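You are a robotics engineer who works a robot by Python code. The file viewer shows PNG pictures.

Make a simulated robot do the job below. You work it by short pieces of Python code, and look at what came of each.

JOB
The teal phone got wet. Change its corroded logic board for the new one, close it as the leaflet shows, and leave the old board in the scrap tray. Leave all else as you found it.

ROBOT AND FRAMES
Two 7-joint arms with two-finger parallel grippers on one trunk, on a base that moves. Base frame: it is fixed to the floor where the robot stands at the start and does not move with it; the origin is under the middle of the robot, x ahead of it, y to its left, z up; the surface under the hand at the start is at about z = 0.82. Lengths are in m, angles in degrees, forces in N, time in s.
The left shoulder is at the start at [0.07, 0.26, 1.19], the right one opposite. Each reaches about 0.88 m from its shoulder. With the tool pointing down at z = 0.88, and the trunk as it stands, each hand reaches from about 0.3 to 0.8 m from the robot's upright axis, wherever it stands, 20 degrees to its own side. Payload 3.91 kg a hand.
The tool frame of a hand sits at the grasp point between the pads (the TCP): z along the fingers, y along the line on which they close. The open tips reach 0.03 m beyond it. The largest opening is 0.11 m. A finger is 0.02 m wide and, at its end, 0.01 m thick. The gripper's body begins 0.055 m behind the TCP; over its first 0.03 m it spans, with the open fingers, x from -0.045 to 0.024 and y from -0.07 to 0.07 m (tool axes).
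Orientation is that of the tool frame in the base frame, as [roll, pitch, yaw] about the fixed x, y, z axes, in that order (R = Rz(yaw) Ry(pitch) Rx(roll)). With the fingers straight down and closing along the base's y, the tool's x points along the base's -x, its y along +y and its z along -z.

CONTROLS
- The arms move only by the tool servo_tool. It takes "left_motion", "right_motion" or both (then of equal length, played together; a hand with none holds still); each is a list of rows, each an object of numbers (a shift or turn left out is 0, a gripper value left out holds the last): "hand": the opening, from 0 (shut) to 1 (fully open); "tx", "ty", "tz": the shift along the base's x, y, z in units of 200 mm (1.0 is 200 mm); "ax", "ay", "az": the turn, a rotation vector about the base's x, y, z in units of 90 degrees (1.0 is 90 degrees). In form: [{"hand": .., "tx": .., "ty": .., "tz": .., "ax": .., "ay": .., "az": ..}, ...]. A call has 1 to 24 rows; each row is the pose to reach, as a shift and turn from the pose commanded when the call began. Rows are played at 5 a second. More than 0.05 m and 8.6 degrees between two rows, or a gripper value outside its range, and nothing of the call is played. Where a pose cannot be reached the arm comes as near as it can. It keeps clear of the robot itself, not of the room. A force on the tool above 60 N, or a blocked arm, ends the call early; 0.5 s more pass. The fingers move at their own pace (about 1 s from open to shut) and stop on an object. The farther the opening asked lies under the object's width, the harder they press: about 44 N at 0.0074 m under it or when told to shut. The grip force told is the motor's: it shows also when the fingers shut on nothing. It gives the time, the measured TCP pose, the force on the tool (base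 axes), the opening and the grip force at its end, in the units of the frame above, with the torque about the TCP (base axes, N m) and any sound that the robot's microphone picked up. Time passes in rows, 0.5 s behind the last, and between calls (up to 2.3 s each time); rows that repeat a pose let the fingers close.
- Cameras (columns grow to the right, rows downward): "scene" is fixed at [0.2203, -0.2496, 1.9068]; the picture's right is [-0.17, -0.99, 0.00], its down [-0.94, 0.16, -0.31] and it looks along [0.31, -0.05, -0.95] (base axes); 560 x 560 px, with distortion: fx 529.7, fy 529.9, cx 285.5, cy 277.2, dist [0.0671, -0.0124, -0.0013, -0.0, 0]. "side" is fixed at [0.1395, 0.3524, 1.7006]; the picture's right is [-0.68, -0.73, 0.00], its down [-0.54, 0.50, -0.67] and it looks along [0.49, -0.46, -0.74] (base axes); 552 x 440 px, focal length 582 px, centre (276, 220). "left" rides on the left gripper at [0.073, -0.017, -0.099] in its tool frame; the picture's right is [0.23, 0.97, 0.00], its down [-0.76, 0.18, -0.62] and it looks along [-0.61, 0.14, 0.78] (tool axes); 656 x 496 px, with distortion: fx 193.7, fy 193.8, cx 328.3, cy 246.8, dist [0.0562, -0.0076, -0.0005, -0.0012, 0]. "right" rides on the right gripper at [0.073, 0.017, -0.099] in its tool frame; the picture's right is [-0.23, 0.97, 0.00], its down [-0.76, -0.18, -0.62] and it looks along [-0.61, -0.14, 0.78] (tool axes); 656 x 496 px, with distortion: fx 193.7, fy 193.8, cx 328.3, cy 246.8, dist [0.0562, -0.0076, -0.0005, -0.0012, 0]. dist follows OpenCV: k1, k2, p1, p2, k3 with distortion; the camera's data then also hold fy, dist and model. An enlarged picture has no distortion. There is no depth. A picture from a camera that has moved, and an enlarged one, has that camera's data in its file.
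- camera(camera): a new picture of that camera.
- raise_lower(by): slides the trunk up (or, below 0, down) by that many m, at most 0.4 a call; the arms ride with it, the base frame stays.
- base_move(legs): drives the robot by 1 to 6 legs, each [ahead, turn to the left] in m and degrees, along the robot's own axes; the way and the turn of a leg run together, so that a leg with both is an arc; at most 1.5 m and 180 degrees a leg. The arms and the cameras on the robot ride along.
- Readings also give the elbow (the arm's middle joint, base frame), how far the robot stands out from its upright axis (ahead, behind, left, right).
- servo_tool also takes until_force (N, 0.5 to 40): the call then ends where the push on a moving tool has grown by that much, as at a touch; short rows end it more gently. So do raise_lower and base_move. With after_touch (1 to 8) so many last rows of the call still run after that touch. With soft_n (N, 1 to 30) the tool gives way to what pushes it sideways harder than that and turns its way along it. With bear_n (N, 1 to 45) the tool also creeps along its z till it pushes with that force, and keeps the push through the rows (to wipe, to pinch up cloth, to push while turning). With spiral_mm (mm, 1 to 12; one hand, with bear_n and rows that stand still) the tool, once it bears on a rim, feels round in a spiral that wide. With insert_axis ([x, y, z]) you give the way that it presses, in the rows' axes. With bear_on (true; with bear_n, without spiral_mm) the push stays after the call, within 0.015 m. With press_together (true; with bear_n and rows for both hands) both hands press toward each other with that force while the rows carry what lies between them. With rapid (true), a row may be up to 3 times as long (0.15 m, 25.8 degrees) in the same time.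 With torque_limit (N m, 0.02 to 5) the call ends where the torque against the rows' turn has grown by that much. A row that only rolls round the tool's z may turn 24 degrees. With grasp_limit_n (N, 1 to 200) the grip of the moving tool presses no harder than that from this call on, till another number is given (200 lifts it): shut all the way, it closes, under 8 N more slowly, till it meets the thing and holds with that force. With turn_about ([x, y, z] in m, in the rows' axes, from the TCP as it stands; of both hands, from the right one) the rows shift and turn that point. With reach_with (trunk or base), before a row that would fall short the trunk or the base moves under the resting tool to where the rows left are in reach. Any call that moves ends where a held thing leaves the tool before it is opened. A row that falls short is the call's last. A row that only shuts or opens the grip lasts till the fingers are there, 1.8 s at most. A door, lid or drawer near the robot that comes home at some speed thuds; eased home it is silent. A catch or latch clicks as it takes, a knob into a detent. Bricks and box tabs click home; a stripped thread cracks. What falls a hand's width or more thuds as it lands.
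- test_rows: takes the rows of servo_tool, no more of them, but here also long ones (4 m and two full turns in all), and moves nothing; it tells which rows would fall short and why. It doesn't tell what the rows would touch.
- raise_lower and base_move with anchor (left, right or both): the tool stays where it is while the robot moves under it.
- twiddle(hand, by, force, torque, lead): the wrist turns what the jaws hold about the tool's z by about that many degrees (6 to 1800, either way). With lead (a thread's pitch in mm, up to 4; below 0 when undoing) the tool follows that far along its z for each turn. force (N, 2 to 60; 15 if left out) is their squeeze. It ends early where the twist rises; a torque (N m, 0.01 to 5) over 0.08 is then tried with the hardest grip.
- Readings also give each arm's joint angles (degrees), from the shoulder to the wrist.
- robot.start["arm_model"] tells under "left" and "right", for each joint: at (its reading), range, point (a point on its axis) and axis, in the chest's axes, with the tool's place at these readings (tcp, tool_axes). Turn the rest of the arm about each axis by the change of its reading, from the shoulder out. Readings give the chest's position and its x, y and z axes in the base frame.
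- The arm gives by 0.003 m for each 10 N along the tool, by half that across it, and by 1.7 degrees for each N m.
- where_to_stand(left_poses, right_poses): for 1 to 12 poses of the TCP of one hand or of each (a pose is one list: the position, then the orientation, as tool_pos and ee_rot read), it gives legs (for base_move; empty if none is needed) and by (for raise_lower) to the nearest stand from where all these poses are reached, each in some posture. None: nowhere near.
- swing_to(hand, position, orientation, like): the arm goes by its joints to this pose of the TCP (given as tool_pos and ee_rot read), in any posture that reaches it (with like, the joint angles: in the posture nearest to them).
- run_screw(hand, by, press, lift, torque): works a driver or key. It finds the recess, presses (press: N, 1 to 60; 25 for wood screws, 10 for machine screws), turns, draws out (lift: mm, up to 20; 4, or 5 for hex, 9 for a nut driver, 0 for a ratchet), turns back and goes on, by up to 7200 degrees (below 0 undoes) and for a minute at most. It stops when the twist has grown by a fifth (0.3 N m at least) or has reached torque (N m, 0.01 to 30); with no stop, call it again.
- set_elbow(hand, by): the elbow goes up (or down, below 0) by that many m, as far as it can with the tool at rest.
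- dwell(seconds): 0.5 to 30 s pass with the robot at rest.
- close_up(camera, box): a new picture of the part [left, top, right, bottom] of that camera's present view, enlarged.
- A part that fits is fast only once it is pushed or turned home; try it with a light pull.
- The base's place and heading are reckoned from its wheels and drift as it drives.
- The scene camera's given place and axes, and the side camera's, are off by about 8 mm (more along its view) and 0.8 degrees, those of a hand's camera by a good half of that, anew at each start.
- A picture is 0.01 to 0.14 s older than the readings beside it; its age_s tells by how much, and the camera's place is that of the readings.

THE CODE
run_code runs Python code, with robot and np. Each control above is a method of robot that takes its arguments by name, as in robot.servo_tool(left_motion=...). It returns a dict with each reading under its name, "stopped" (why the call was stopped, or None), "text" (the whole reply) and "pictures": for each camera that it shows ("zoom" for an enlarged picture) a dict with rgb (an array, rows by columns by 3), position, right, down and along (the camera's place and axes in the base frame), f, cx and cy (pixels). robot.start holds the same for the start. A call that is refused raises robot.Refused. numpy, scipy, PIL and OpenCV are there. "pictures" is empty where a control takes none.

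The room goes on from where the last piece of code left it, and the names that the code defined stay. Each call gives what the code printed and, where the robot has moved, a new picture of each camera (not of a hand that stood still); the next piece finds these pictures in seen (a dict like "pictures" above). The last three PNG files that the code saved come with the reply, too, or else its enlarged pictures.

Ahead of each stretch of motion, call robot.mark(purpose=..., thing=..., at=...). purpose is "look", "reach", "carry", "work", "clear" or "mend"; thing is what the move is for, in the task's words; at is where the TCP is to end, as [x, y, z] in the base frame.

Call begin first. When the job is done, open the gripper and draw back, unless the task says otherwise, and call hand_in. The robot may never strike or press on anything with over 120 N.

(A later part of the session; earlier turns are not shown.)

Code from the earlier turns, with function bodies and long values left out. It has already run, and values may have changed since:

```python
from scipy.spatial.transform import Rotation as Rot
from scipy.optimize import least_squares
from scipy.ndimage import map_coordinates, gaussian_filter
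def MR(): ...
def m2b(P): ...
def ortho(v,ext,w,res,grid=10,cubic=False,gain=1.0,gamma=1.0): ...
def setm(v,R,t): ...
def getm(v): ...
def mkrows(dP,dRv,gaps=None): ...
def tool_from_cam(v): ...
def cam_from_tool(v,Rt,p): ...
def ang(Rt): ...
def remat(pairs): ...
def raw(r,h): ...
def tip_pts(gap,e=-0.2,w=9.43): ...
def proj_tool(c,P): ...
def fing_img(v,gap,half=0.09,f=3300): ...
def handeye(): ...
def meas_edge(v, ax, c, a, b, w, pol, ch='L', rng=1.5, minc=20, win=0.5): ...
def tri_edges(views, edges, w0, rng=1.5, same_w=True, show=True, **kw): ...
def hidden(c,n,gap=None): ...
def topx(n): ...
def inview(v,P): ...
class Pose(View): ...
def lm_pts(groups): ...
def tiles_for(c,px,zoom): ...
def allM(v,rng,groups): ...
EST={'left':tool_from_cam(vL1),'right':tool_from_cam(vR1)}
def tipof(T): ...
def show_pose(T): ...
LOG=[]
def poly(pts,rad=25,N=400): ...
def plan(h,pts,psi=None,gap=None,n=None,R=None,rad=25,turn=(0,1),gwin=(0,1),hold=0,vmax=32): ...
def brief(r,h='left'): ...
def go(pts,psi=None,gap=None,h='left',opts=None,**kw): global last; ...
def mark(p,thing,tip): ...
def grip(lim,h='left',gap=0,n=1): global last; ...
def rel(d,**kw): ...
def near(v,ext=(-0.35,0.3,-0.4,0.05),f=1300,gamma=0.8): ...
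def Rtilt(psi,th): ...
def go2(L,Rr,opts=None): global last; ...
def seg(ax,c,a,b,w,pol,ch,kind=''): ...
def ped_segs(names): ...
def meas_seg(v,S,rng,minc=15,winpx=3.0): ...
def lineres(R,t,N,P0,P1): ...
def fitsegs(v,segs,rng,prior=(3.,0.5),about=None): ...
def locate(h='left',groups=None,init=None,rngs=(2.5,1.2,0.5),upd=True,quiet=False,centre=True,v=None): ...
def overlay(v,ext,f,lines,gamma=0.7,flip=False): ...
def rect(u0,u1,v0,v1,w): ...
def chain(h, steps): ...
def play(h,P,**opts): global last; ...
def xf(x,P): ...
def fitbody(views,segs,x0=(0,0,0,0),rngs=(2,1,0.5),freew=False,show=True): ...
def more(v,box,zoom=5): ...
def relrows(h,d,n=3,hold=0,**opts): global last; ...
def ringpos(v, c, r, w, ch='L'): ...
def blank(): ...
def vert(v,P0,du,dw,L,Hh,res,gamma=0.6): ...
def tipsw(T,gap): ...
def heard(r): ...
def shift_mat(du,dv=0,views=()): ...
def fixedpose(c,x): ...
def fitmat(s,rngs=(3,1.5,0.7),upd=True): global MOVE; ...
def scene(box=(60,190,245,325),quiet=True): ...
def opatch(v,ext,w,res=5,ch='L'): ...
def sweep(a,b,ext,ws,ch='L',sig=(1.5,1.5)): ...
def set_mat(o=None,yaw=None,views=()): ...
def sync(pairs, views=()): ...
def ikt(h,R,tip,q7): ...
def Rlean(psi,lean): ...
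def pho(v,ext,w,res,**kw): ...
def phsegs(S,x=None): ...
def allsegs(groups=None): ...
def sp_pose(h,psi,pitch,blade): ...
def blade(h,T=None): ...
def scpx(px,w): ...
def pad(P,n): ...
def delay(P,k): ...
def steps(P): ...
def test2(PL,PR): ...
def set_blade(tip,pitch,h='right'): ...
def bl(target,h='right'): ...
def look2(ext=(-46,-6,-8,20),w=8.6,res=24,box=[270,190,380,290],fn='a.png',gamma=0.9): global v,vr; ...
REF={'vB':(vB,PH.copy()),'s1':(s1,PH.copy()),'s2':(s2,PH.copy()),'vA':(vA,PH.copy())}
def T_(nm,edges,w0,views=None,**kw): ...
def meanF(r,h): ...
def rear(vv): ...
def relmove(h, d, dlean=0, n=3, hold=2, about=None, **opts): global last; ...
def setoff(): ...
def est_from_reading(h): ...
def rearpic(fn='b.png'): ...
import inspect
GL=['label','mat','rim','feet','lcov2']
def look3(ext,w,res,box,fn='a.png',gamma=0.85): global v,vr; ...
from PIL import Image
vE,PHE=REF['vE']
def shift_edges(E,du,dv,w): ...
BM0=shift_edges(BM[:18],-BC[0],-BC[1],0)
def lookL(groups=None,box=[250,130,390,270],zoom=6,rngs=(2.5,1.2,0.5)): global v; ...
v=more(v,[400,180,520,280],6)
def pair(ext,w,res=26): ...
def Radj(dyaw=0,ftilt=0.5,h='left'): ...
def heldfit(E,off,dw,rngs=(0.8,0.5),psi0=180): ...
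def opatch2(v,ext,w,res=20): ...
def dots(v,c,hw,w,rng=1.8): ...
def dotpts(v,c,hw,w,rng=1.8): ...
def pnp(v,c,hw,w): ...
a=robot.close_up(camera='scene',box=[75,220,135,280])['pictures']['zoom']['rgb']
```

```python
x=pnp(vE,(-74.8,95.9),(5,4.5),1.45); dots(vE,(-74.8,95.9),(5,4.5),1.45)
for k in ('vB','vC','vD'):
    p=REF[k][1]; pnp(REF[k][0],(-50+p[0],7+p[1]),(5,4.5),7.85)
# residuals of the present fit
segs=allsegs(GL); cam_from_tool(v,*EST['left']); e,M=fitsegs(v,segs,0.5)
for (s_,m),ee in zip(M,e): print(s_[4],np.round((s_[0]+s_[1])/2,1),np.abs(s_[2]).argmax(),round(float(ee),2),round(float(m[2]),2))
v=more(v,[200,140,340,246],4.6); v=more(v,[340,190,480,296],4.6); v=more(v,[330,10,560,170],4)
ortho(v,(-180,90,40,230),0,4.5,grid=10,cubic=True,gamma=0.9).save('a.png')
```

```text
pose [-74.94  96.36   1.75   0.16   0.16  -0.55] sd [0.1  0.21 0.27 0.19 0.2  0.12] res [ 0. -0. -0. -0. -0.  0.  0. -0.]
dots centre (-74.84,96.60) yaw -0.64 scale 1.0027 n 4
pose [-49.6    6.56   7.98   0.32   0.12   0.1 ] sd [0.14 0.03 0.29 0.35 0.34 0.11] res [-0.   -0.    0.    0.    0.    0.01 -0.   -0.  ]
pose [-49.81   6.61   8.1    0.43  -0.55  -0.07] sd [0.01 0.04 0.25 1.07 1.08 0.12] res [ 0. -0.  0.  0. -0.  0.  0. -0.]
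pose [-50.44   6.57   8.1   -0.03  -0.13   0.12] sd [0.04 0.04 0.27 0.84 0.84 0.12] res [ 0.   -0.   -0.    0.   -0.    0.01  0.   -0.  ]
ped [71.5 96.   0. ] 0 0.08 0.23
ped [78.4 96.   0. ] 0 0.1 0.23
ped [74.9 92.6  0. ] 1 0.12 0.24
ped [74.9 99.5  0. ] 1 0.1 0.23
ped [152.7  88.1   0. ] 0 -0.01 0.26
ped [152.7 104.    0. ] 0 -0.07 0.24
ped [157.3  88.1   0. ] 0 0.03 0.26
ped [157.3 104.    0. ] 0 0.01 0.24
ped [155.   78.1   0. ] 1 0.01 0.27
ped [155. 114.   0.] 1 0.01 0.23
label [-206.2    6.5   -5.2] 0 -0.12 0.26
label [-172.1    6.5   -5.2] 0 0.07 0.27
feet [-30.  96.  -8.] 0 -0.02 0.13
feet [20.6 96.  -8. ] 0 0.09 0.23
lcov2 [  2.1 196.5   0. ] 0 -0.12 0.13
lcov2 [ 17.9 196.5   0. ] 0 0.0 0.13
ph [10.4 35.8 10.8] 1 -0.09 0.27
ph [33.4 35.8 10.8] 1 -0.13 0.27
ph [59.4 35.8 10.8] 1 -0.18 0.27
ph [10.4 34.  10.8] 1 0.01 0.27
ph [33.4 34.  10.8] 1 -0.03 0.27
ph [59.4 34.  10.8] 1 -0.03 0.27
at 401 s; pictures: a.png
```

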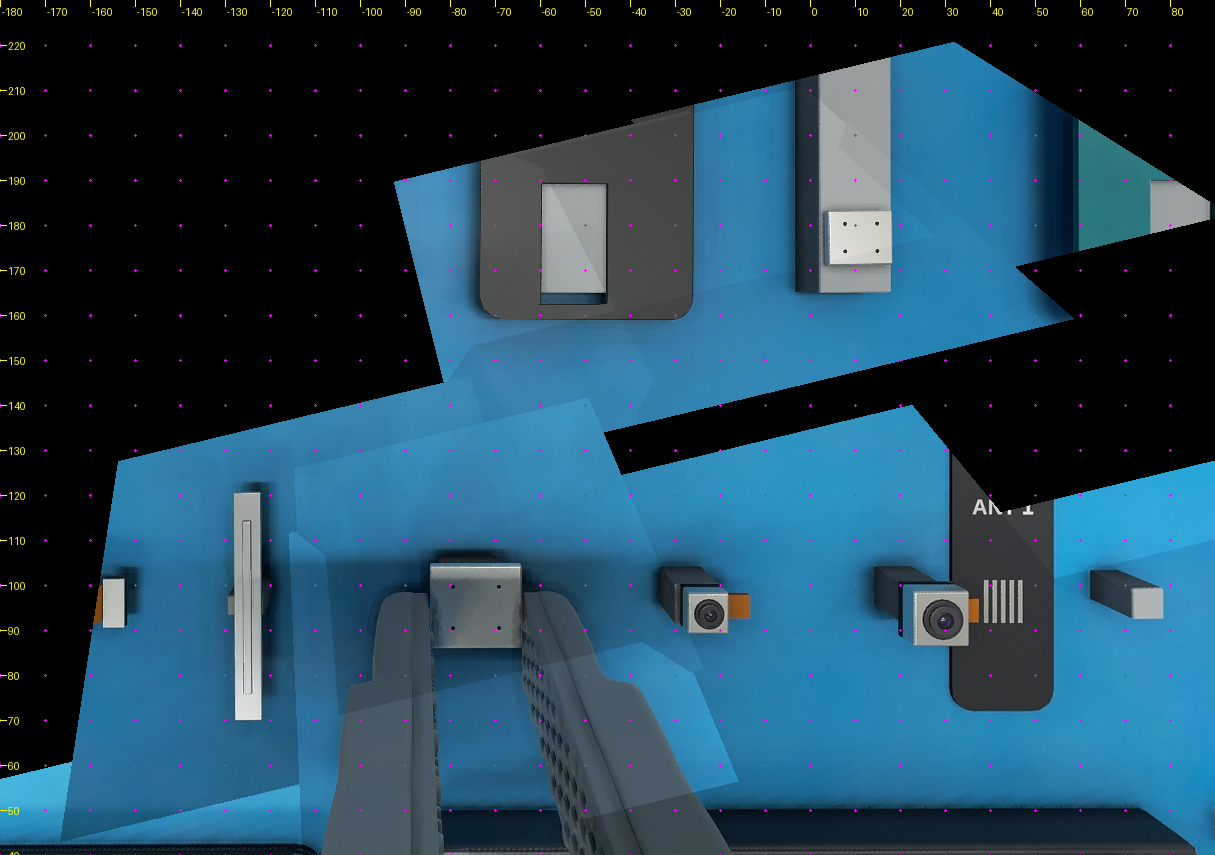

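```python
L0=EST['left']; EST['left']=(L0[0],L0[1]+[0,0,-0.3])
mark('carry','large shield, onto the new board',(-50.65,-0.8,8.6))
P=plan('left',[(-74.4,88.8,19),(-50.5,-0.8,21),(-50.5,-0.8,11.5)],psi=-180,n=12,rad=9,hold=1)
r=play('left',P)
lookL(); xb=fitbody([v],[seg(*e) for e in BM0],(-47.1,-0.1,0,6.4),rngs=(1.0,0.5),freew=True)
t=tipof(EST['left']); x=pnp(v,(t[0],t[1]+7.7),(5,4.5),t[2]+2.15); print('from tip',x[:3]-t)
ortho(v,(-76,-26,-10,36),6.9,18,grid=2,cubic=True,gamma=0.8).save('a.png')
```

```text
t 403.7 F(u,v,w) [-0.9  1.5  0.6] T [-0.01  0.02  0.  ] gap 19.5 grip 8.4 rd [-49.8  -1.1  11.3] stop: None []
left seen: tip [-51.33  -0.81  11.63] tilt(u,v) [ 0.27 -0.17] psi 179.72 | off est [-0.83 -0.01  0.13] | n 38 med 0.068 bad 6 sd 0.04 | rd [-49.8  -1.1  11.3]
body [-47.32  -0.04  -0.18   6.19] sd [0.04 0.09 0.07 0.17] n 11 res []
pose [-51.3    6.98  14.02   0.82  -0.04  -0.44] sd [0.03 0.13 0.24 0.29 0.29 0.12] res [ 0.01 -0.   -0.    0.   -0.01  0.    0.   -0.  ]
from tip [0.0278 7.7896 2.3947]
at 404 s; pictures: scene, left, side, a.png
```

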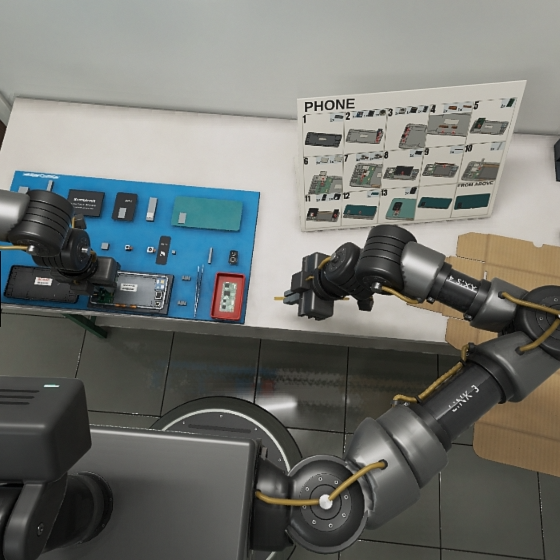

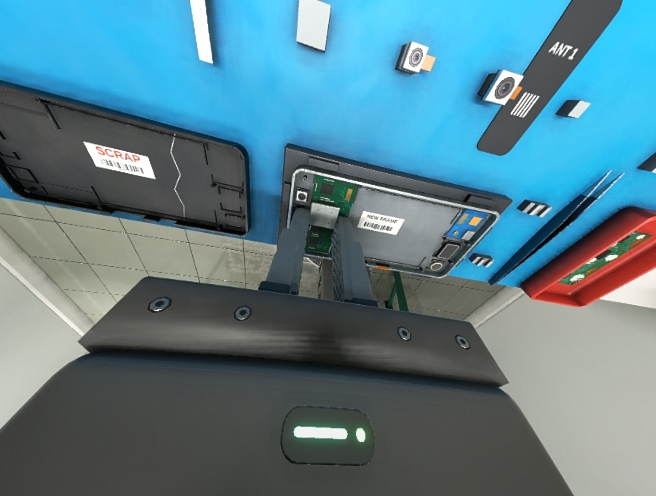

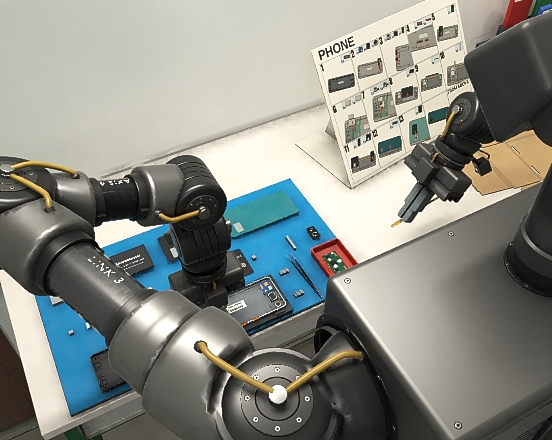

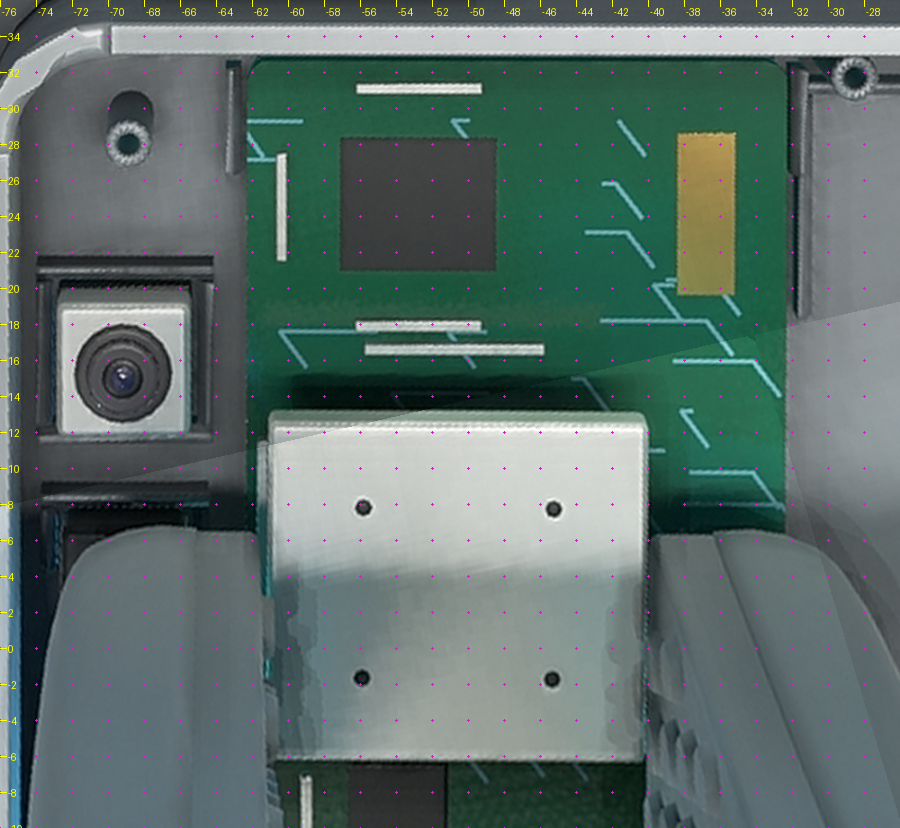

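```python
r=go([tipof(EST['left'])+[0.6,0.12,-3.0]],R=Radj(0.25,0),n=3,hold=1)
def boardfit(w=6.4): return fitbody([v],[seg(*e) for e in BM0],(-47.2,-0.05,-0.1,w),rngs=(1.0,0.5))
lookL(); xb=boardfit()
t=tipof(EST['left']); x=pnp(v,(t[0],t[1]+7.7),(5,4.5),t[2]+2.25); print('from tip',x[:3]-t); d=dots(v,(t[0],t[1]+7.7),(5,4.5),t[2]+2.25)
print('error',np.round(d[:2]-xf(xb,(-3.5,7,0))[:2],2),round(d[2]-xb[2],2))
ortho(v,(-76,-26,-10,36),6.9,18,grid=2,cubic=True,gamma=0.8).save('a.png')
```

```text
t 404.6 F(u,v,w) [0.2 0.4 0. ] T [ 0.03 -0.01  0.01] gap 19.5 grip 9.4 rd [-49.7  -0.7   7.8] stop: None []
left seen: tip [-51.14  -0.67   8.87] tilt(u,v) [ 0.27 -0.19] psi 179.71 | off est [-0.41  0.02  0.24] | n 38 med 0.073 bad 6 sd 0.04 | rd [-49.7  -0.7   7.8]
body [-47.37   0.05  -0.2    6.4 ] sd [0.03 0.04 0.08 0.  ] n 11 res []
pose [-51.11   7.12  11.27   0.84  -0.06  -0.45] sd [0.03 0.13 0.24 0.29 0.29 0.12] res [ 0.01 -0.   -0.01  0.   -0.01  0.    0.   -0.  ]
from tip [0.0297 7.7923 2.3977]
dots centre (-51.09,7.04) yaw -0.51 scale 0.9976 n 4
error [-0.25 -0.02] -0.31
at 405 s; pictures: scene, side, a.png
```

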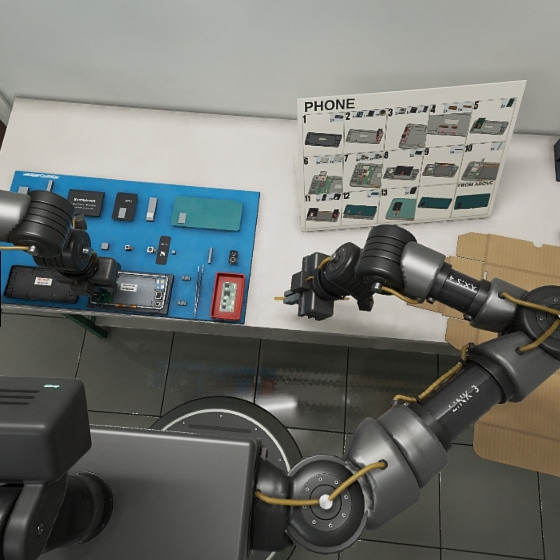

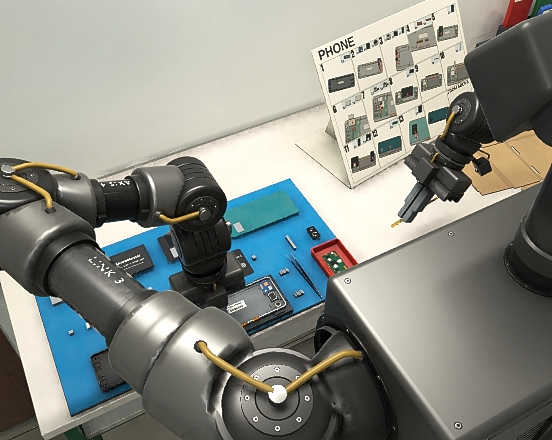

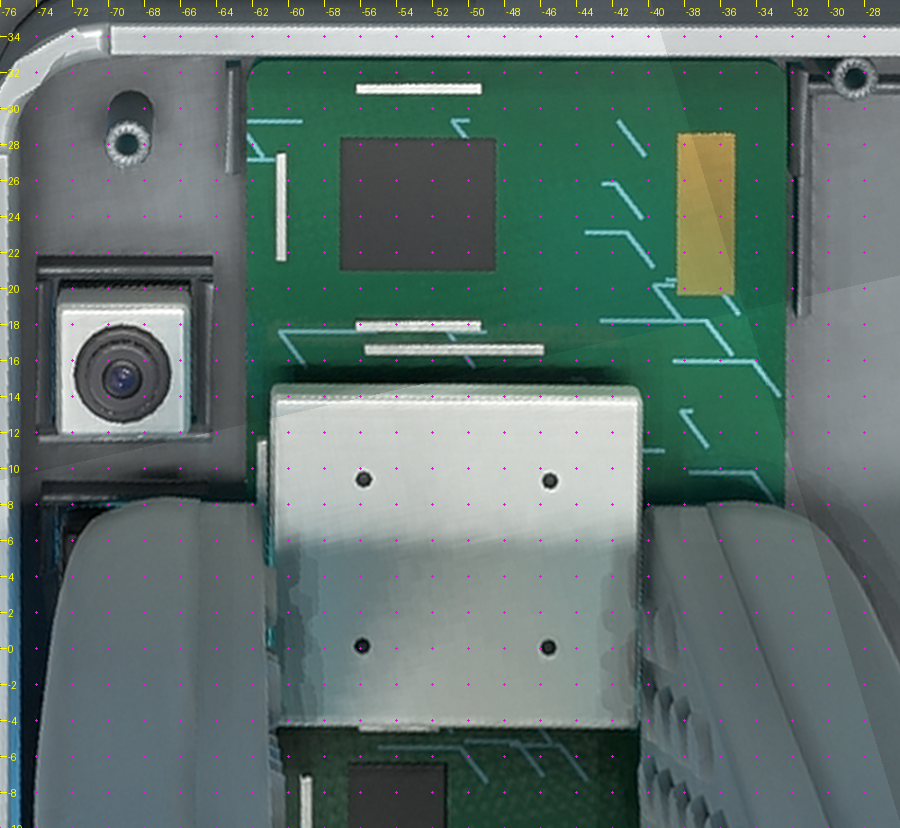

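```python
r=go([tipof(EST['left'])+[0.42,0.0,-0.25]],n=2,hold=1)
lookL(); xb=boardfit()
t=tipof(EST['left']); d=dots(v,(t[0],t[1]+7.7),(5,4.5),t[2]+2.25)
err=d[:2]-xf(xb,(-3.5,7,0))[:2]; print('error',np.round(err,2),round(d[2]-xb[2],2))
if -0.1<err[0]<0.8 and abs(err[1])<0.18:
    r=grip(200,'left',23.2); print(heard(r)); lookL(); xb=boardfit(); x=pnp(v,xf(xb,(-3.5,7,0))[:2],(5,4.5),8.0); print('landed',np.round(x[:2]-xf(xb,(-3.5,7,0))[:2],2))
ortho(v,(-76,-26,-10,36),6.9,18,grid=2,cubic=True,gamma=0.8).save('a.png')
```

```text
t 405.4 F(u,v,w) [-0.1 -0.4 -0.1] T [0.01 0.04 0.03] gap 19.5 grip 9.3 rd [-49.   -0.6   9.1] stop: None []
left seen: tip [-49.93  -1.39   8.74] tilt(u,v) [ 0.3  -0.16] psi 179.73 | off est [ 0.79 -0.72  0.12] | n 38 med 0.075 bad 6 sd 0.04 | rd [-49.   -0.6   9.1]
body [-47.36   0.04  -0.2    6.4 ] sd [0.04 0.04 0.08 0.  ] n 9 res []
dots centre (-49.88,6.32) yaw -0.48 scale 0.9974 n 4
error [ 0.95 -0.73] -0.28
at 405 s; pictures: scene, side, a.png
```

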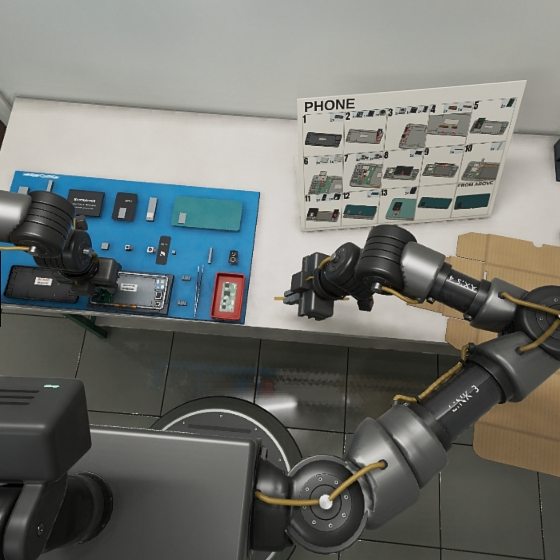

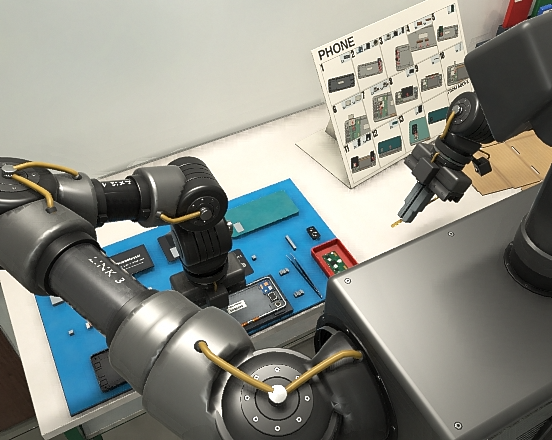

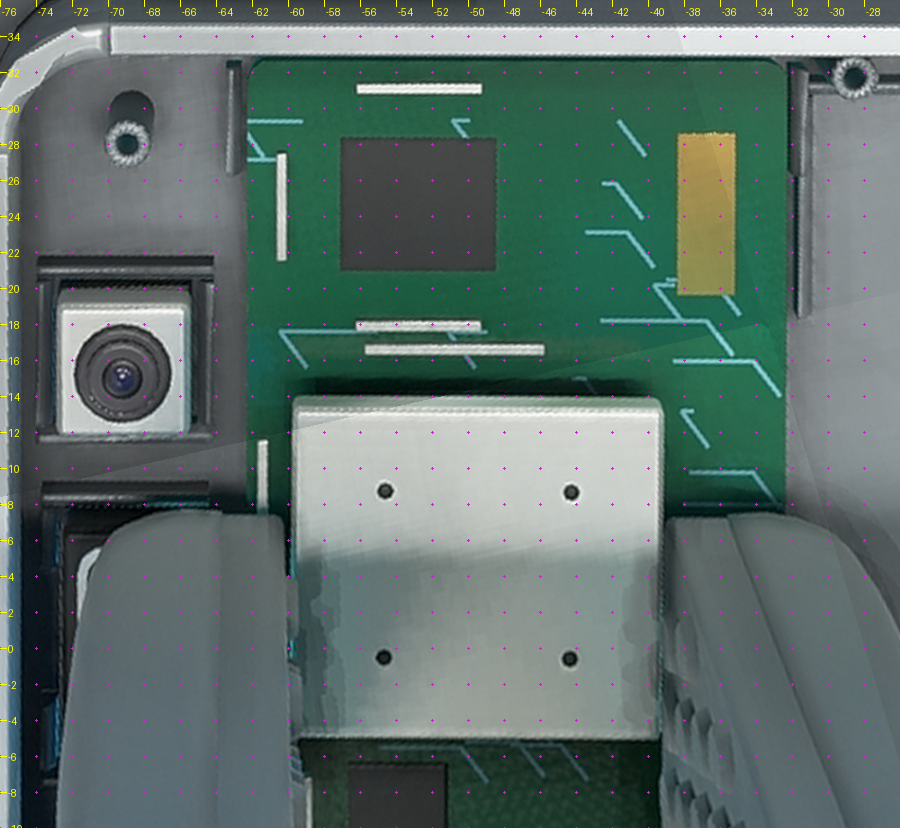

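```python
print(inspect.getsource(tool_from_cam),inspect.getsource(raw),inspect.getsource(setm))
rowsL=[]
for h,(Rc,tc),rd in LOG:
    q=Pose(h); setm(q,Rc,tc); Tt=tool_from_cam(q); rowsL.append((h,Tt[0],m2b(Tt[1])*1000,rd))
Dd=[];Rr_=[]
for h in ('left','right'):
    S_=[x_ for x_ in rowsL if x_[0]==h]
    for a,b in zip(S_[:-1],S_[1:]):
        dp=b[2]-a[2]; dr=np.degrees(Rot.from_matrix(MR()@b[1]@a[1].T@MR().T).as_rotvec())
        if 0.5<np.linalg.norm(dp)<25 and np.linalg.norm(dr)<1.6: Dd.append(dp); Rr_.append(dr)
Dd=np.array(Dd);Rr_=np.array(Rr_); print(len(Dd))
for step in np.arange(0.6,2.01,0.05): print(round(step,2),np.round(np.cos(2*np.pi*Dd/step).mean(0),2),np.round(np.cos(2*np.pi*(Dd@MR())/step).mean(0),2))
for step in np.arange(0.3,1.11,0.05): print('rot',round(step,2),np.round(np.cos(2*np.pi*Rr_/step).mean(0),2))
print(np.round(Dd[-60:],2)[-25:])
```

```text
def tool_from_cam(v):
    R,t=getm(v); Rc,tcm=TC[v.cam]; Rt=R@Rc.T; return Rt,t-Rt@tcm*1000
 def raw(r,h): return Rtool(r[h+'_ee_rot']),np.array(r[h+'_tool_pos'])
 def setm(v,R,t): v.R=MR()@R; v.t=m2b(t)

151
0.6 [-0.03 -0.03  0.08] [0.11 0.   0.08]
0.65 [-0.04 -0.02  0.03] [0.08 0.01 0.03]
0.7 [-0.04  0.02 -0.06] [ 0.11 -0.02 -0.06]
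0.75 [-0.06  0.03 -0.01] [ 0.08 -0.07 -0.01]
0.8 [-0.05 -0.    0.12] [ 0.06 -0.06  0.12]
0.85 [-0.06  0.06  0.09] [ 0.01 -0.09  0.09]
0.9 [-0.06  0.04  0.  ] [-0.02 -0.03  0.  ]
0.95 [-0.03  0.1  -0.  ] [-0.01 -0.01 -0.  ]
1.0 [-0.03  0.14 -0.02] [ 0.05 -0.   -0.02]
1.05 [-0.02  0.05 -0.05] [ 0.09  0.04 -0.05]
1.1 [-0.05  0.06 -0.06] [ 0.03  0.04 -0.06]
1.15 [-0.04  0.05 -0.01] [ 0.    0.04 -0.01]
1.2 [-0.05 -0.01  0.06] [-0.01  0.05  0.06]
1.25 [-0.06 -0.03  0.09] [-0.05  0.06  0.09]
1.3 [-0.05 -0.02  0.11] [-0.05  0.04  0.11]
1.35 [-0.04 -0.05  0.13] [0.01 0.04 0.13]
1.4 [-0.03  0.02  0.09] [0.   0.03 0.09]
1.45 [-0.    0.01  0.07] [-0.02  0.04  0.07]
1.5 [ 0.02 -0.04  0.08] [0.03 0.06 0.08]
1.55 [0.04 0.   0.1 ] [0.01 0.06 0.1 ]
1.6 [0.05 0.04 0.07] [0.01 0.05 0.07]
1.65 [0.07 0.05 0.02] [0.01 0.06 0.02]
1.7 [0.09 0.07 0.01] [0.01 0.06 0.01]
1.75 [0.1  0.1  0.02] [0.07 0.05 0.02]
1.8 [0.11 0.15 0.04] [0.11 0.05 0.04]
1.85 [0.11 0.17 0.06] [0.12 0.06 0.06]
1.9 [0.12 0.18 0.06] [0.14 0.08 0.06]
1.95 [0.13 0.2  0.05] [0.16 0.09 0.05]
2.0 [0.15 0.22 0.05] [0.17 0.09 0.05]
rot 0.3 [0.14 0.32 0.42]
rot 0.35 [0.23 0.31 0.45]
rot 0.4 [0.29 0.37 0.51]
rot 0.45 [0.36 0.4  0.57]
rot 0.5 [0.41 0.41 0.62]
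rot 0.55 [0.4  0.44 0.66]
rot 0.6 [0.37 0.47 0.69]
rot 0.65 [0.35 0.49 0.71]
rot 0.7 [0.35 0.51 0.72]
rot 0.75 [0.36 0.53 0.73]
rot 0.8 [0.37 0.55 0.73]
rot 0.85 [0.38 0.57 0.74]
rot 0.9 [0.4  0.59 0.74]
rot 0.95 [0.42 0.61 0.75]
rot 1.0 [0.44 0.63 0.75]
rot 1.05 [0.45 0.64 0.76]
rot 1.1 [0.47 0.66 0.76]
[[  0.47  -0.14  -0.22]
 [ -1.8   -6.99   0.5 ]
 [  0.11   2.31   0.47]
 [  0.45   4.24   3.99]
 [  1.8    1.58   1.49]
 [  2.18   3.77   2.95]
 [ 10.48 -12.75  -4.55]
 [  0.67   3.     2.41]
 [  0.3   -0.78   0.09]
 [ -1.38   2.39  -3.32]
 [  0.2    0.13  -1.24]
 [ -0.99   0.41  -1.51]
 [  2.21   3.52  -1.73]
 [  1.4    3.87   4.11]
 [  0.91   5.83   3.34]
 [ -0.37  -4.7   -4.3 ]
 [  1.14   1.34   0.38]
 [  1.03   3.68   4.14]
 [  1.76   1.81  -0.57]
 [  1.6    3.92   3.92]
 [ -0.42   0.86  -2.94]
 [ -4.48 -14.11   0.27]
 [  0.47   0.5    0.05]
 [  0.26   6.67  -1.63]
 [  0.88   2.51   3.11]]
at 405 s; pictures: none, as the robot has not moved
```

```python
S_=[x_ for x_ in rowsL if x_[0]=='left']
for h,Rt,p,rd in S_[-34:]:
    rv=np.degrees(Rot.from_matrix(MR()@Rt@rd[0].T).as_rotvec())
    print(np.round(p,2),np.round(rd[1]*1000,1),np.round(rd[1]*1000-p,2),np.round(ang(Rt),2),np.round(rv,2))
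```

```text
[666.03 147.55 893.76] [666.7 145.8 893.5] [ 0.67 -1.75 -0.26] [  -0.03    0.13 -180.  ] [-0.11 -0.15 -0.05]
[665.94 147.73 893.95] [666.6 146.  893.6] [ 0.66 -1.73 -0.35] [   0.      0.14 -179.98] [-0.12 -0.18 -0.03]
[665.88 147.93 893.93] [666.5 146.1 893.7] [ 0.62 -1.83 -0.23] [  -0.01    0.13 -179.99] [-0.12 -0.17 -0.14]
[640.43  45.77 873.39] [642.9  46.2 877.1] [2.47 0.43 3.71] [ -1.16  -0.43 179.64] [-0.19  0.94  0.  ]
[642.37  48.43 876.54] [642.9  46.2 877.1] [ 0.53 -2.23  0.56] [  0.08  -0.28 179.62] [-0.37 -0.29 -0.03]
[641.21  46.74 872.78] [641.7  44.5 872.5] [ 0.49 -2.24 -0.28] [  0.09  -0.28 179.63] [-0.38 -0.3  -0.01]
[640.86  45.27 883.56] [640.8  45.3 883.8] [-0.06  0.03  0.24] [ -0.04   0.04 179.4 ] [-0.03 -0.26 -0.25]
[773.14 -48.24 866.93] [773.3 -48.1 867.4] [0.16 0.14 0.47] [  -0.24    0.12 -179.53] [0.16 0.1  0.03]
[621.54  53.54 879.27] [621.7  53.5 879.5] [ 0.16 -0.04  0.23] [  0.   0. -90.] [ 0.07 -0.12  0.15]
[622.33  54.31 878.78] [621.7  53.5 879.5] [-0.63 -0.81  0.72] [  0.01   0.08 -90.16] [ 0.14 -0.16 -0.  ]
[622.07  54.27 875.96] [622.8  54.2 876.8] [ 0.73 -0.07  0.84] [  0.15   0.25 -90.15] [ 0.11 -0.18 -0.1 ]
[622.08  54.29 875.94] [622.9  54.2 876.8] [ 0.82 -0.09  0.86] [  0.16   0.21 -90.15] [ 0.16 -0.21 -0.1 ]
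[621.22  52.13 878.45] [621.5  50.7 878.6] [ 0.28 -1.43  0.15] [  0.03   0.11 -90.2 ] [ 0.17 -0.19 -0.04]
[620.72  51.82 876.58] [621.4  51.1 877.7] [ 0.68 -0.72  1.12] [  0.06   0.15 -89.99] [ 0.29 -0.25 -0.24]
[ 560.19 -193.9   886.25] [ 561.8 -194.7  887.1] [ 1.61 -0.8   0.85] [  0.16  -0.5  -89.93] [-0.19 -0.32 -0.08]
[ 559.66 -192.34  867.43] [ 560.9 -194.1  868.5] [ 1.24 -1.76  1.07] [  0.17  -0.32 -89.94] [ 0.01 -0.28 -0.09]
[868.27 225.73 873.72] [869.3 224.2 874.2] [ 1.03 -1.53  0.48] [   0.01   -0.76 -179.77] [-0.97  0.47 -0.22]
[867.85 225.91 865.84] [865.9 225.1 866.5] [-1.95 -0.81  0.66] [  0.13   0.33 179.7 ] [-0.82  0.31 -0.15]
[619.12  54.49 879.8 ] [619.6  53.6 880.4] [ 0.48 -0.89  0.6 ] [  0.02   0.89 179.64] [ 0.02 -0.23 -0.21]
[619.13  54.49 879.81] [619.6  53.6 880.4] [ 0.47 -0.89  0.59] [  0.01   0.88 179.64] [ 0.02 -0.22 -0.21]
[619.57  54.5  873.67] [619.9  54.4 874.6] [ 0.33 -0.1   0.93] [   0.32    0.29 -179.79] [-0.15 -0.5  -0.14]
[619.52  53.21 873.5 ] [619.9  52.4 872.3] [ 0.38 -0.81 -1.2 ] [   0.09    0.36 -179.85] [-0.02 -0.3  -0.2 ]
[618.78  54.13 874.61] [618.7  52.  874.6] [-0.08 -2.13 -0.01] [   0.06    0.36 -179.85] [-0.01 -0.27 -0.2 ]
[619.01  54.02 874.45] [618.9  51.8 874.4] [-0.11 -2.22 -0.05] [   0.15    0.35 -179.85] [-0.05 -0.35 -0.2 ]
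[619.37  53.78 874.18] [619.2  51.7 874.2] [-0.17 -2.08  0.02] [  -0.11    0.38 -179.89] [ 0.06 -0.11 -0.24]
[621.18  53.74 872.85] [620.8  52.6 871.3] [-0.38 -1.14 -1.55] [   0.37    0.35 -179.84] [-0.1  -0.57 -0.18]
[714.54  56.01 864.99] [713.4  53.9 864.3] [-1.14 -2.11 -0.69] [  -0.4    -0.1  -179.74] [0.03 0.1  0.01]
[715.53  55.68 865.54] [714.1  54.6 866.1] [-1.43 -1.08  0.56] [  -0.65   -0.18 -179.95] [ 0.01  0.36 -0.3 ]
[715.15  55.75 865.79] [714.2  54.5 866. ] [-0.95 -1.25  0.21] [  -0.45   -0.09 -179.72] [-0.   -0.05 -0.07]
[715.12  55.81 865.8 ] [714.2  54.5 866. ] [-0.92 -1.31  0.2 ] [  -0.41   -0.1  -179.71] [-0.02 -0.09 -0.06]
[714.92  55.89 865.63] [714.2  54.5 865.7] [-0.72 -1.39  0.07] [  -0.46   -0.08 -179.69] [ 0.01 -0.05  0.06]
[622.1   57.97 876.89] [621.7  56.4 876.6] [-0.4  -1.57 -0.29] [  0.27  -0.17 179.72] [-0.32 -0.5  -0.03]
[622.18  57.76 874.13] [622.   56.2 873.1] [-0.18 -1.56 -1.03] [  0.27  -0.19 179.71] [-0.33 -0.5  -0.04]
[621.15  56.77 874.  ] [621.9  55.5 874.4] [ 0.75 -1.27  0.4 ] [  0.3   -0.16 179.73] [-0.32 -0.53 -0.02]
at 405 s; pictures: none, as the robot has not moved
```

```python
r=go([tipof(EST['left'])+[-0.22,0.06,0.25]],n=2,hold=1)
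lookL(); xb=boardfit()
t=tipof(EST['left']); d=dots(v,(t[0],t[1]+7.7),(5,4.5),t[2]+2.25)
err=d[:2]-xf(xb,(-3.5,7,0))[:2]; print('error',np.round(err,2),round(d[2]-xb[2],2))
if -0.12<err[0]<0.8 and abs(err[1])<0.18:
    r=grip(200,'left',23.2); print(heard(r)); lookL(); xb=boardfit(); x=pnp(v,xf(xb,(-3.5,7,0))[:2],(5,4.5),8.0); print('landed',np.round(x[:2]-xf(xb,(-3.5,7,0))[:2],2))
ortho(v,(-76,-26,-10,36),6.9,18,grid=2,cubic=True,gamma=0.8).save('a.png')
```

```text
t 406.0 F(u,v,w) [-0.1  0.1  0.4] T [-0.    0.01  0.  ] gap 19.5 grip 9.1 rd [-50.2  -0.9   9. ] stop: None []
left seen: tip [-50.87  -1.38   8.59] tilt(u,v) [ 0.26 -0.19] psi 179.71 | off est [-0.73 -0.05 -0.4 ] | n 38 med 0.070 bad 6 sd 0.04 | rd [-50.2  -0.9   9. ]
body [-47.36   0.03  -0.19   6.4 ] sd [0.04 0.04 0.08 0.  ] n 9 res []
dots centre (-50.83,6.33) yaw -0.52 scale 0.9976 n 4
error [ 0.01 -0.71] -0.33
at 406 s; pictures: scene, side, a.png
```

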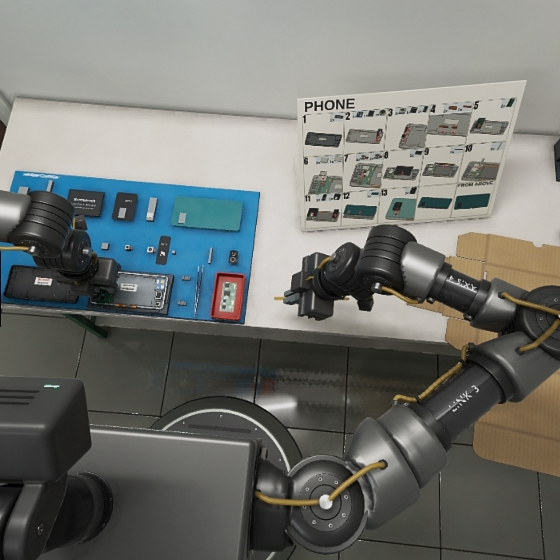

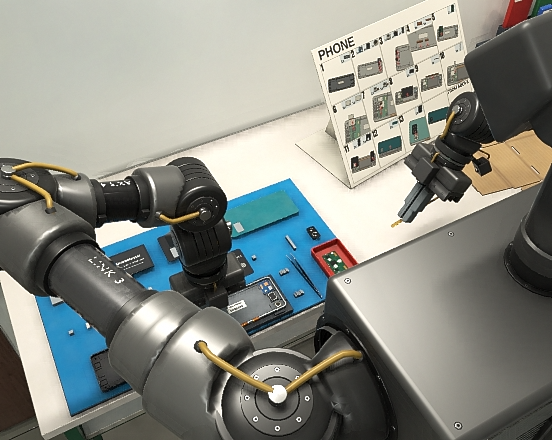

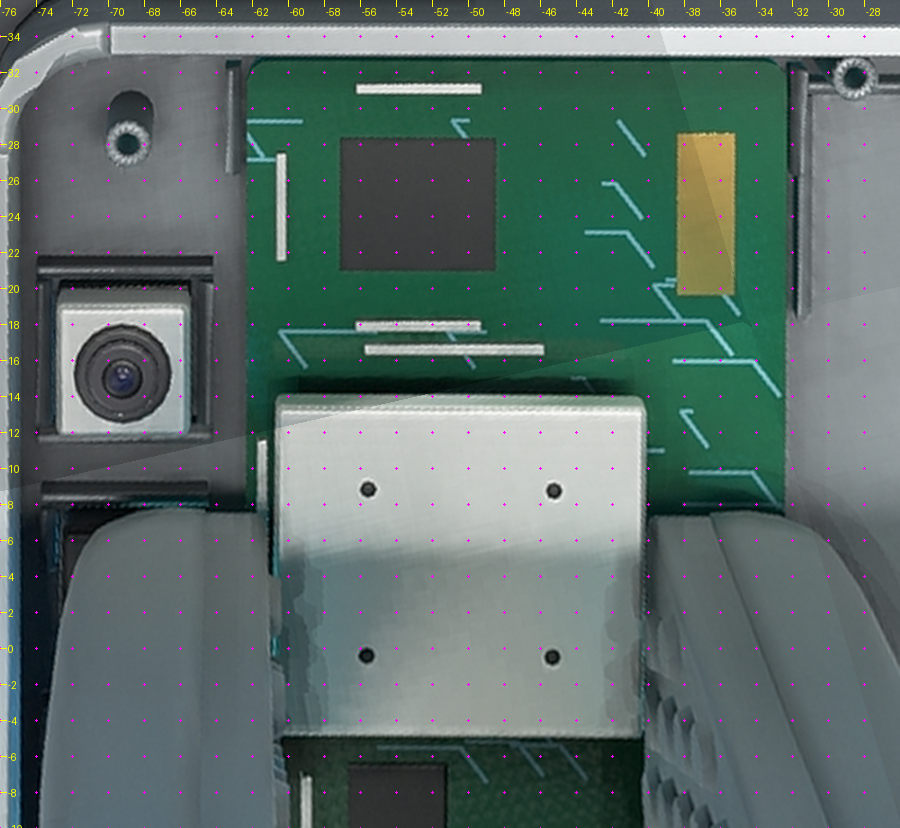

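```python
def swing(du,dv,L=28.0,dyaw=0,n=2):
    R0,p0=EST['left']; rv=np.array([dv/L,-du/L,np.radians(dyaw)]); R1=Rot.from_rotvec(rv).as_matrix()@R0
    rows=mkrows(np.zeros((n,3)),(np.arange(1,n+1)/n)[:,None]*(MR()@rv)); return play('left',(rows+[dict(rows[-1])],(R1,p0)))
p0=EST['left'][1].copy()
r=swing(0.1,0.70)
lookL(); xb=boardfit(); print('TCP moved',np.round(EST['left'][1]-p0,2))
t=tipof(EST['left']); x=pnp(v,(t[0],t[1]+7.7),(5,4.5),t[2]+2.45); print('from tip',x[:3]-t); d=dots(v,(t[0],t[1]+7.7),(5,4.5),t[2]+2.25+7.7*np.radians(1.4))
err=d[:2]-xf(xb,(-3.5,7,0))[:2]; print('error',np.round(err,2),round(d[2]-xb[2],2))
ortho(v,(-76,-26,-10,36),6.9,18,grid=2,cubic=True,gamma=0.8).save('a.png')
```

```text
t 407.0 F(u,v,w) [-0.7 -0.1  0.4] T [ 0.02  0.02 -0.02] gap 19.5 grip 9.1 rd [-49.9   0.4   8.8] stop: None []
left seen: tip [-50.94  -0.18   8.48] tilt(u,v) [ 1.91 -0.08] psi 179.73 | off est [-0.18  0.45 -0.12] | n 38 med 0.075 bad 7 sd 0.04 | rd [-49.9   0.4   8.8]
body [-47.35   0.05  -0.19   6.4 ] sd [0.04 0.04 0.08 0.  ] n 9 res []
TCP moved [-0.01  0.34 -0.13]
pose [-50.91   7.54  11.1    2.48   0.02  -0.41] sd [0.03 0.13 0.24 0.29 0.3  0.12] res [ 0.01 -0.   -0.    0.   -0.    0.    0.   -0.  ]
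from tip [0.0305 7.7189 2.6178]
dots centre (-50.89,7.45) yaw -0.52 scale 0.9910 n 4
error [-0.07  0.4 ] -0.33
at 407 s; pictures: scene, side, a.png
```

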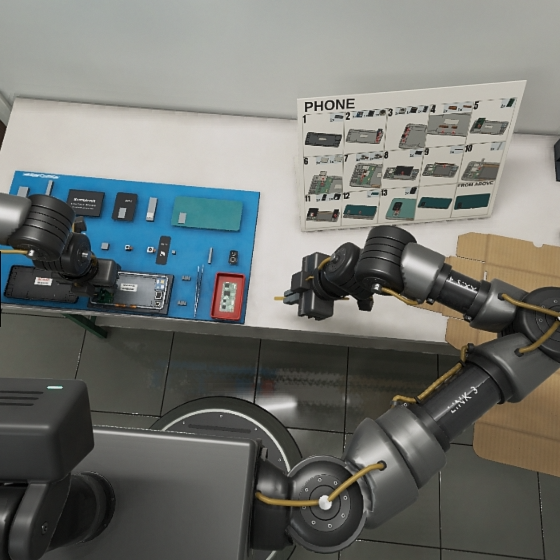

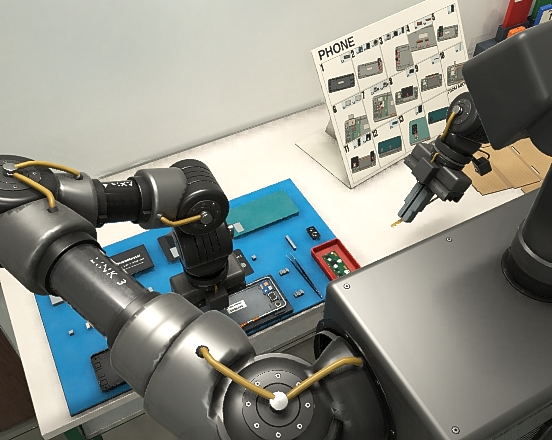

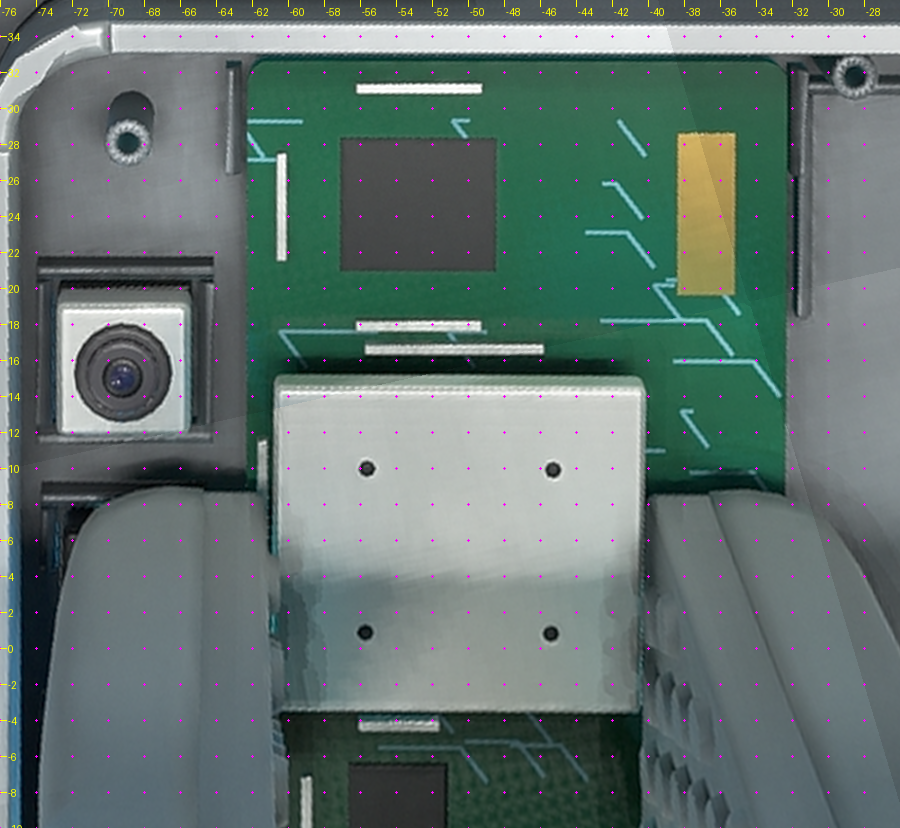

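```python
p0=EST['left'][1].copy()
r=swing(0.12,-0.25)
lookL(); xb=boardfit(); print('TCP moved',np.round(EST['left'][1]-p0,2))
t=tipof(EST['left']); tl=ang(EST['left'][0])[0]; d=dots(v,(t[0],t[1]+7.7),(5,4.5),t[2]+2.25+7.7*np.radians(tl-0.27))
err=d[:2]-xf(xb,(-3.5,7,0))[:2]; print('error',np.round(err,2),round(d[2]-xb[2],2))
if -0.15<err[0]<0.8 and abs(err[1])<0.2:
    r=grip(200,'left',23.2); print(heard(r)); lookL(); xb=boardfit(); x=pnp(v,xf(xb,(-3.5,7,0))[:2],(5,4.5),8.0); print('landed',np.round(x[:2]-xf(xb,(-3.5,7,0))[:2],2))
ortho(v,(-76,-26,-10,36),6.9,18,grid=2,cubic=True,gamma=0.8).save('a.png')
```

```text
t 407.8 F(u,v,w) [0.4 0.4 0.4] T [-0.   -0.03 -0.03] gap 19.5 grip 9.3 rd [-50.   -0.5   8.8] stop: None []
left seen: tip [-50.85  -0.99   8.48] tilt(u,v) [ 1.45 -0.6 ] psi 179.76 | off est [-0.04 -0.54  0.01] | n 38 med 0.072 bad 6 sd 0.04 | rd [-50.   -0.5   8.8]
body [-47.37   0.04  -0.21   6.4 ] sd [0.04 0.04 0.08 0.  ] n 9 res []
TCP moved [-0.18 -0.57  0.01]
dots centre (-50.83,6.68) yaw -0.64 scale 0.9931 n 4
error [ 0.01 -0.37] -0.43
at 408 s; pictures: scene, side, a.png
```

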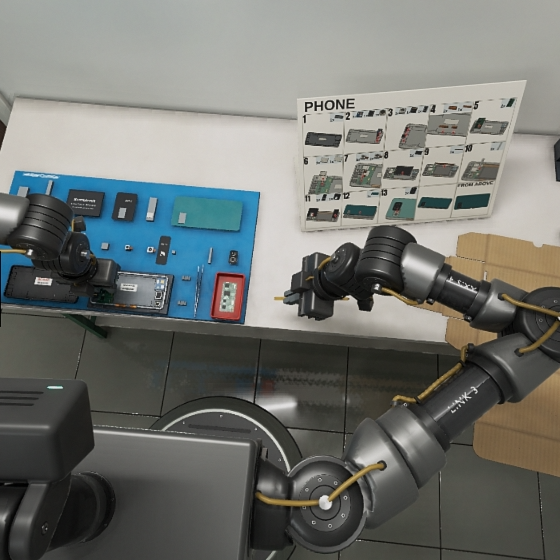

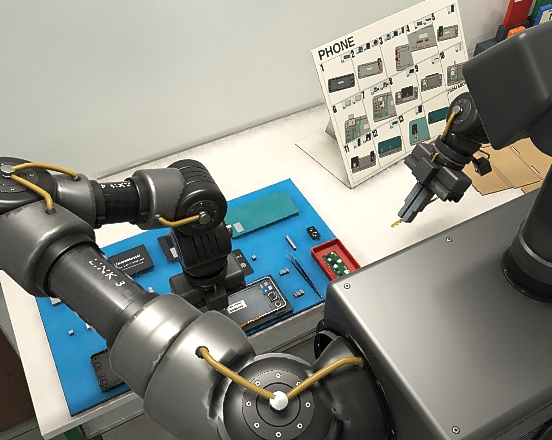

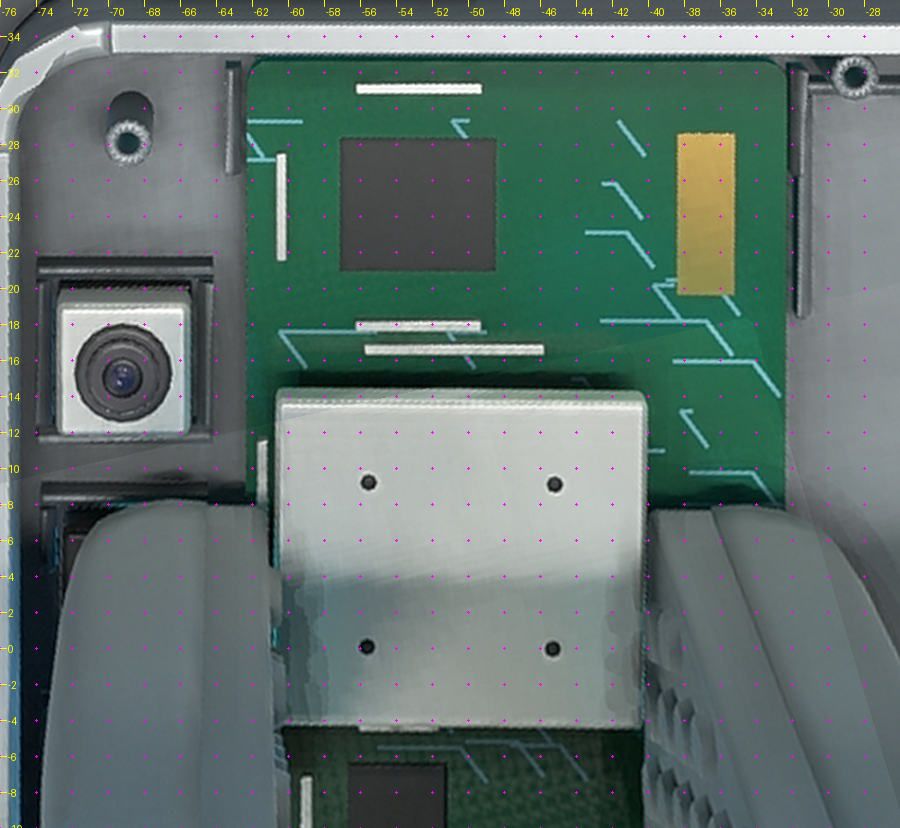

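```python
r=grip(200,'left',23.2); print(heard(r)); lookL(); xb=boardfit(); x=pnp(v,xf(xb,(-3.5,7,0))[:2],(5,4.5),8.0); print('landed',np.round(x[:2]-xf(xb,(-3.5,7,0))[:2],2)); d=dots(v,x[:2],(5,4.5),8.0); print(np.round(d[:2]-xf(xb,(-3.5,7,0))[:2],2))
ortho(v,(-76,-26,-10,36),7.5,18,grid=2,cubic=True,gamma=0.8).save('a.png')
```

```text
t 408.5 F(u,v,w) [-0.6  0.4 -0.4] T [-0.01  0.03  0.  ] gap 23.3 grip 0.1 rd [-49.   -0.3   7.9] stop: None []
[]
left seen: tip [-49.86  -0.86   8.45] tilt(u,v) [ 1.43 -0.54] psi 179.77 | off est [ 1.    0.13 -0.02] | n 39 med 0.084 bad 5 sd 0.04 | rd [-49.   -0.3   7.9]
body [-47.32   0.05  -0.18   6.4 ] sd [0.03 0.04 0.07 0.  ] n 10 res []
pose [-50.32   6.85   8.34   0.74  -0.14  -0.3 ] sd [0.03 0.13 0.25 0.31 0.31 0.12] res [ 0.  0. -0. -0. -0. -0.  0.  0.]
landed [ 0.47 -0.21]
dots centre (-50.28,6.68) yaw -0.38 scale 0.9998 n 4
[ 0.51 -0.38]
at 409 s; pictures: scene, left, side, a.png
```

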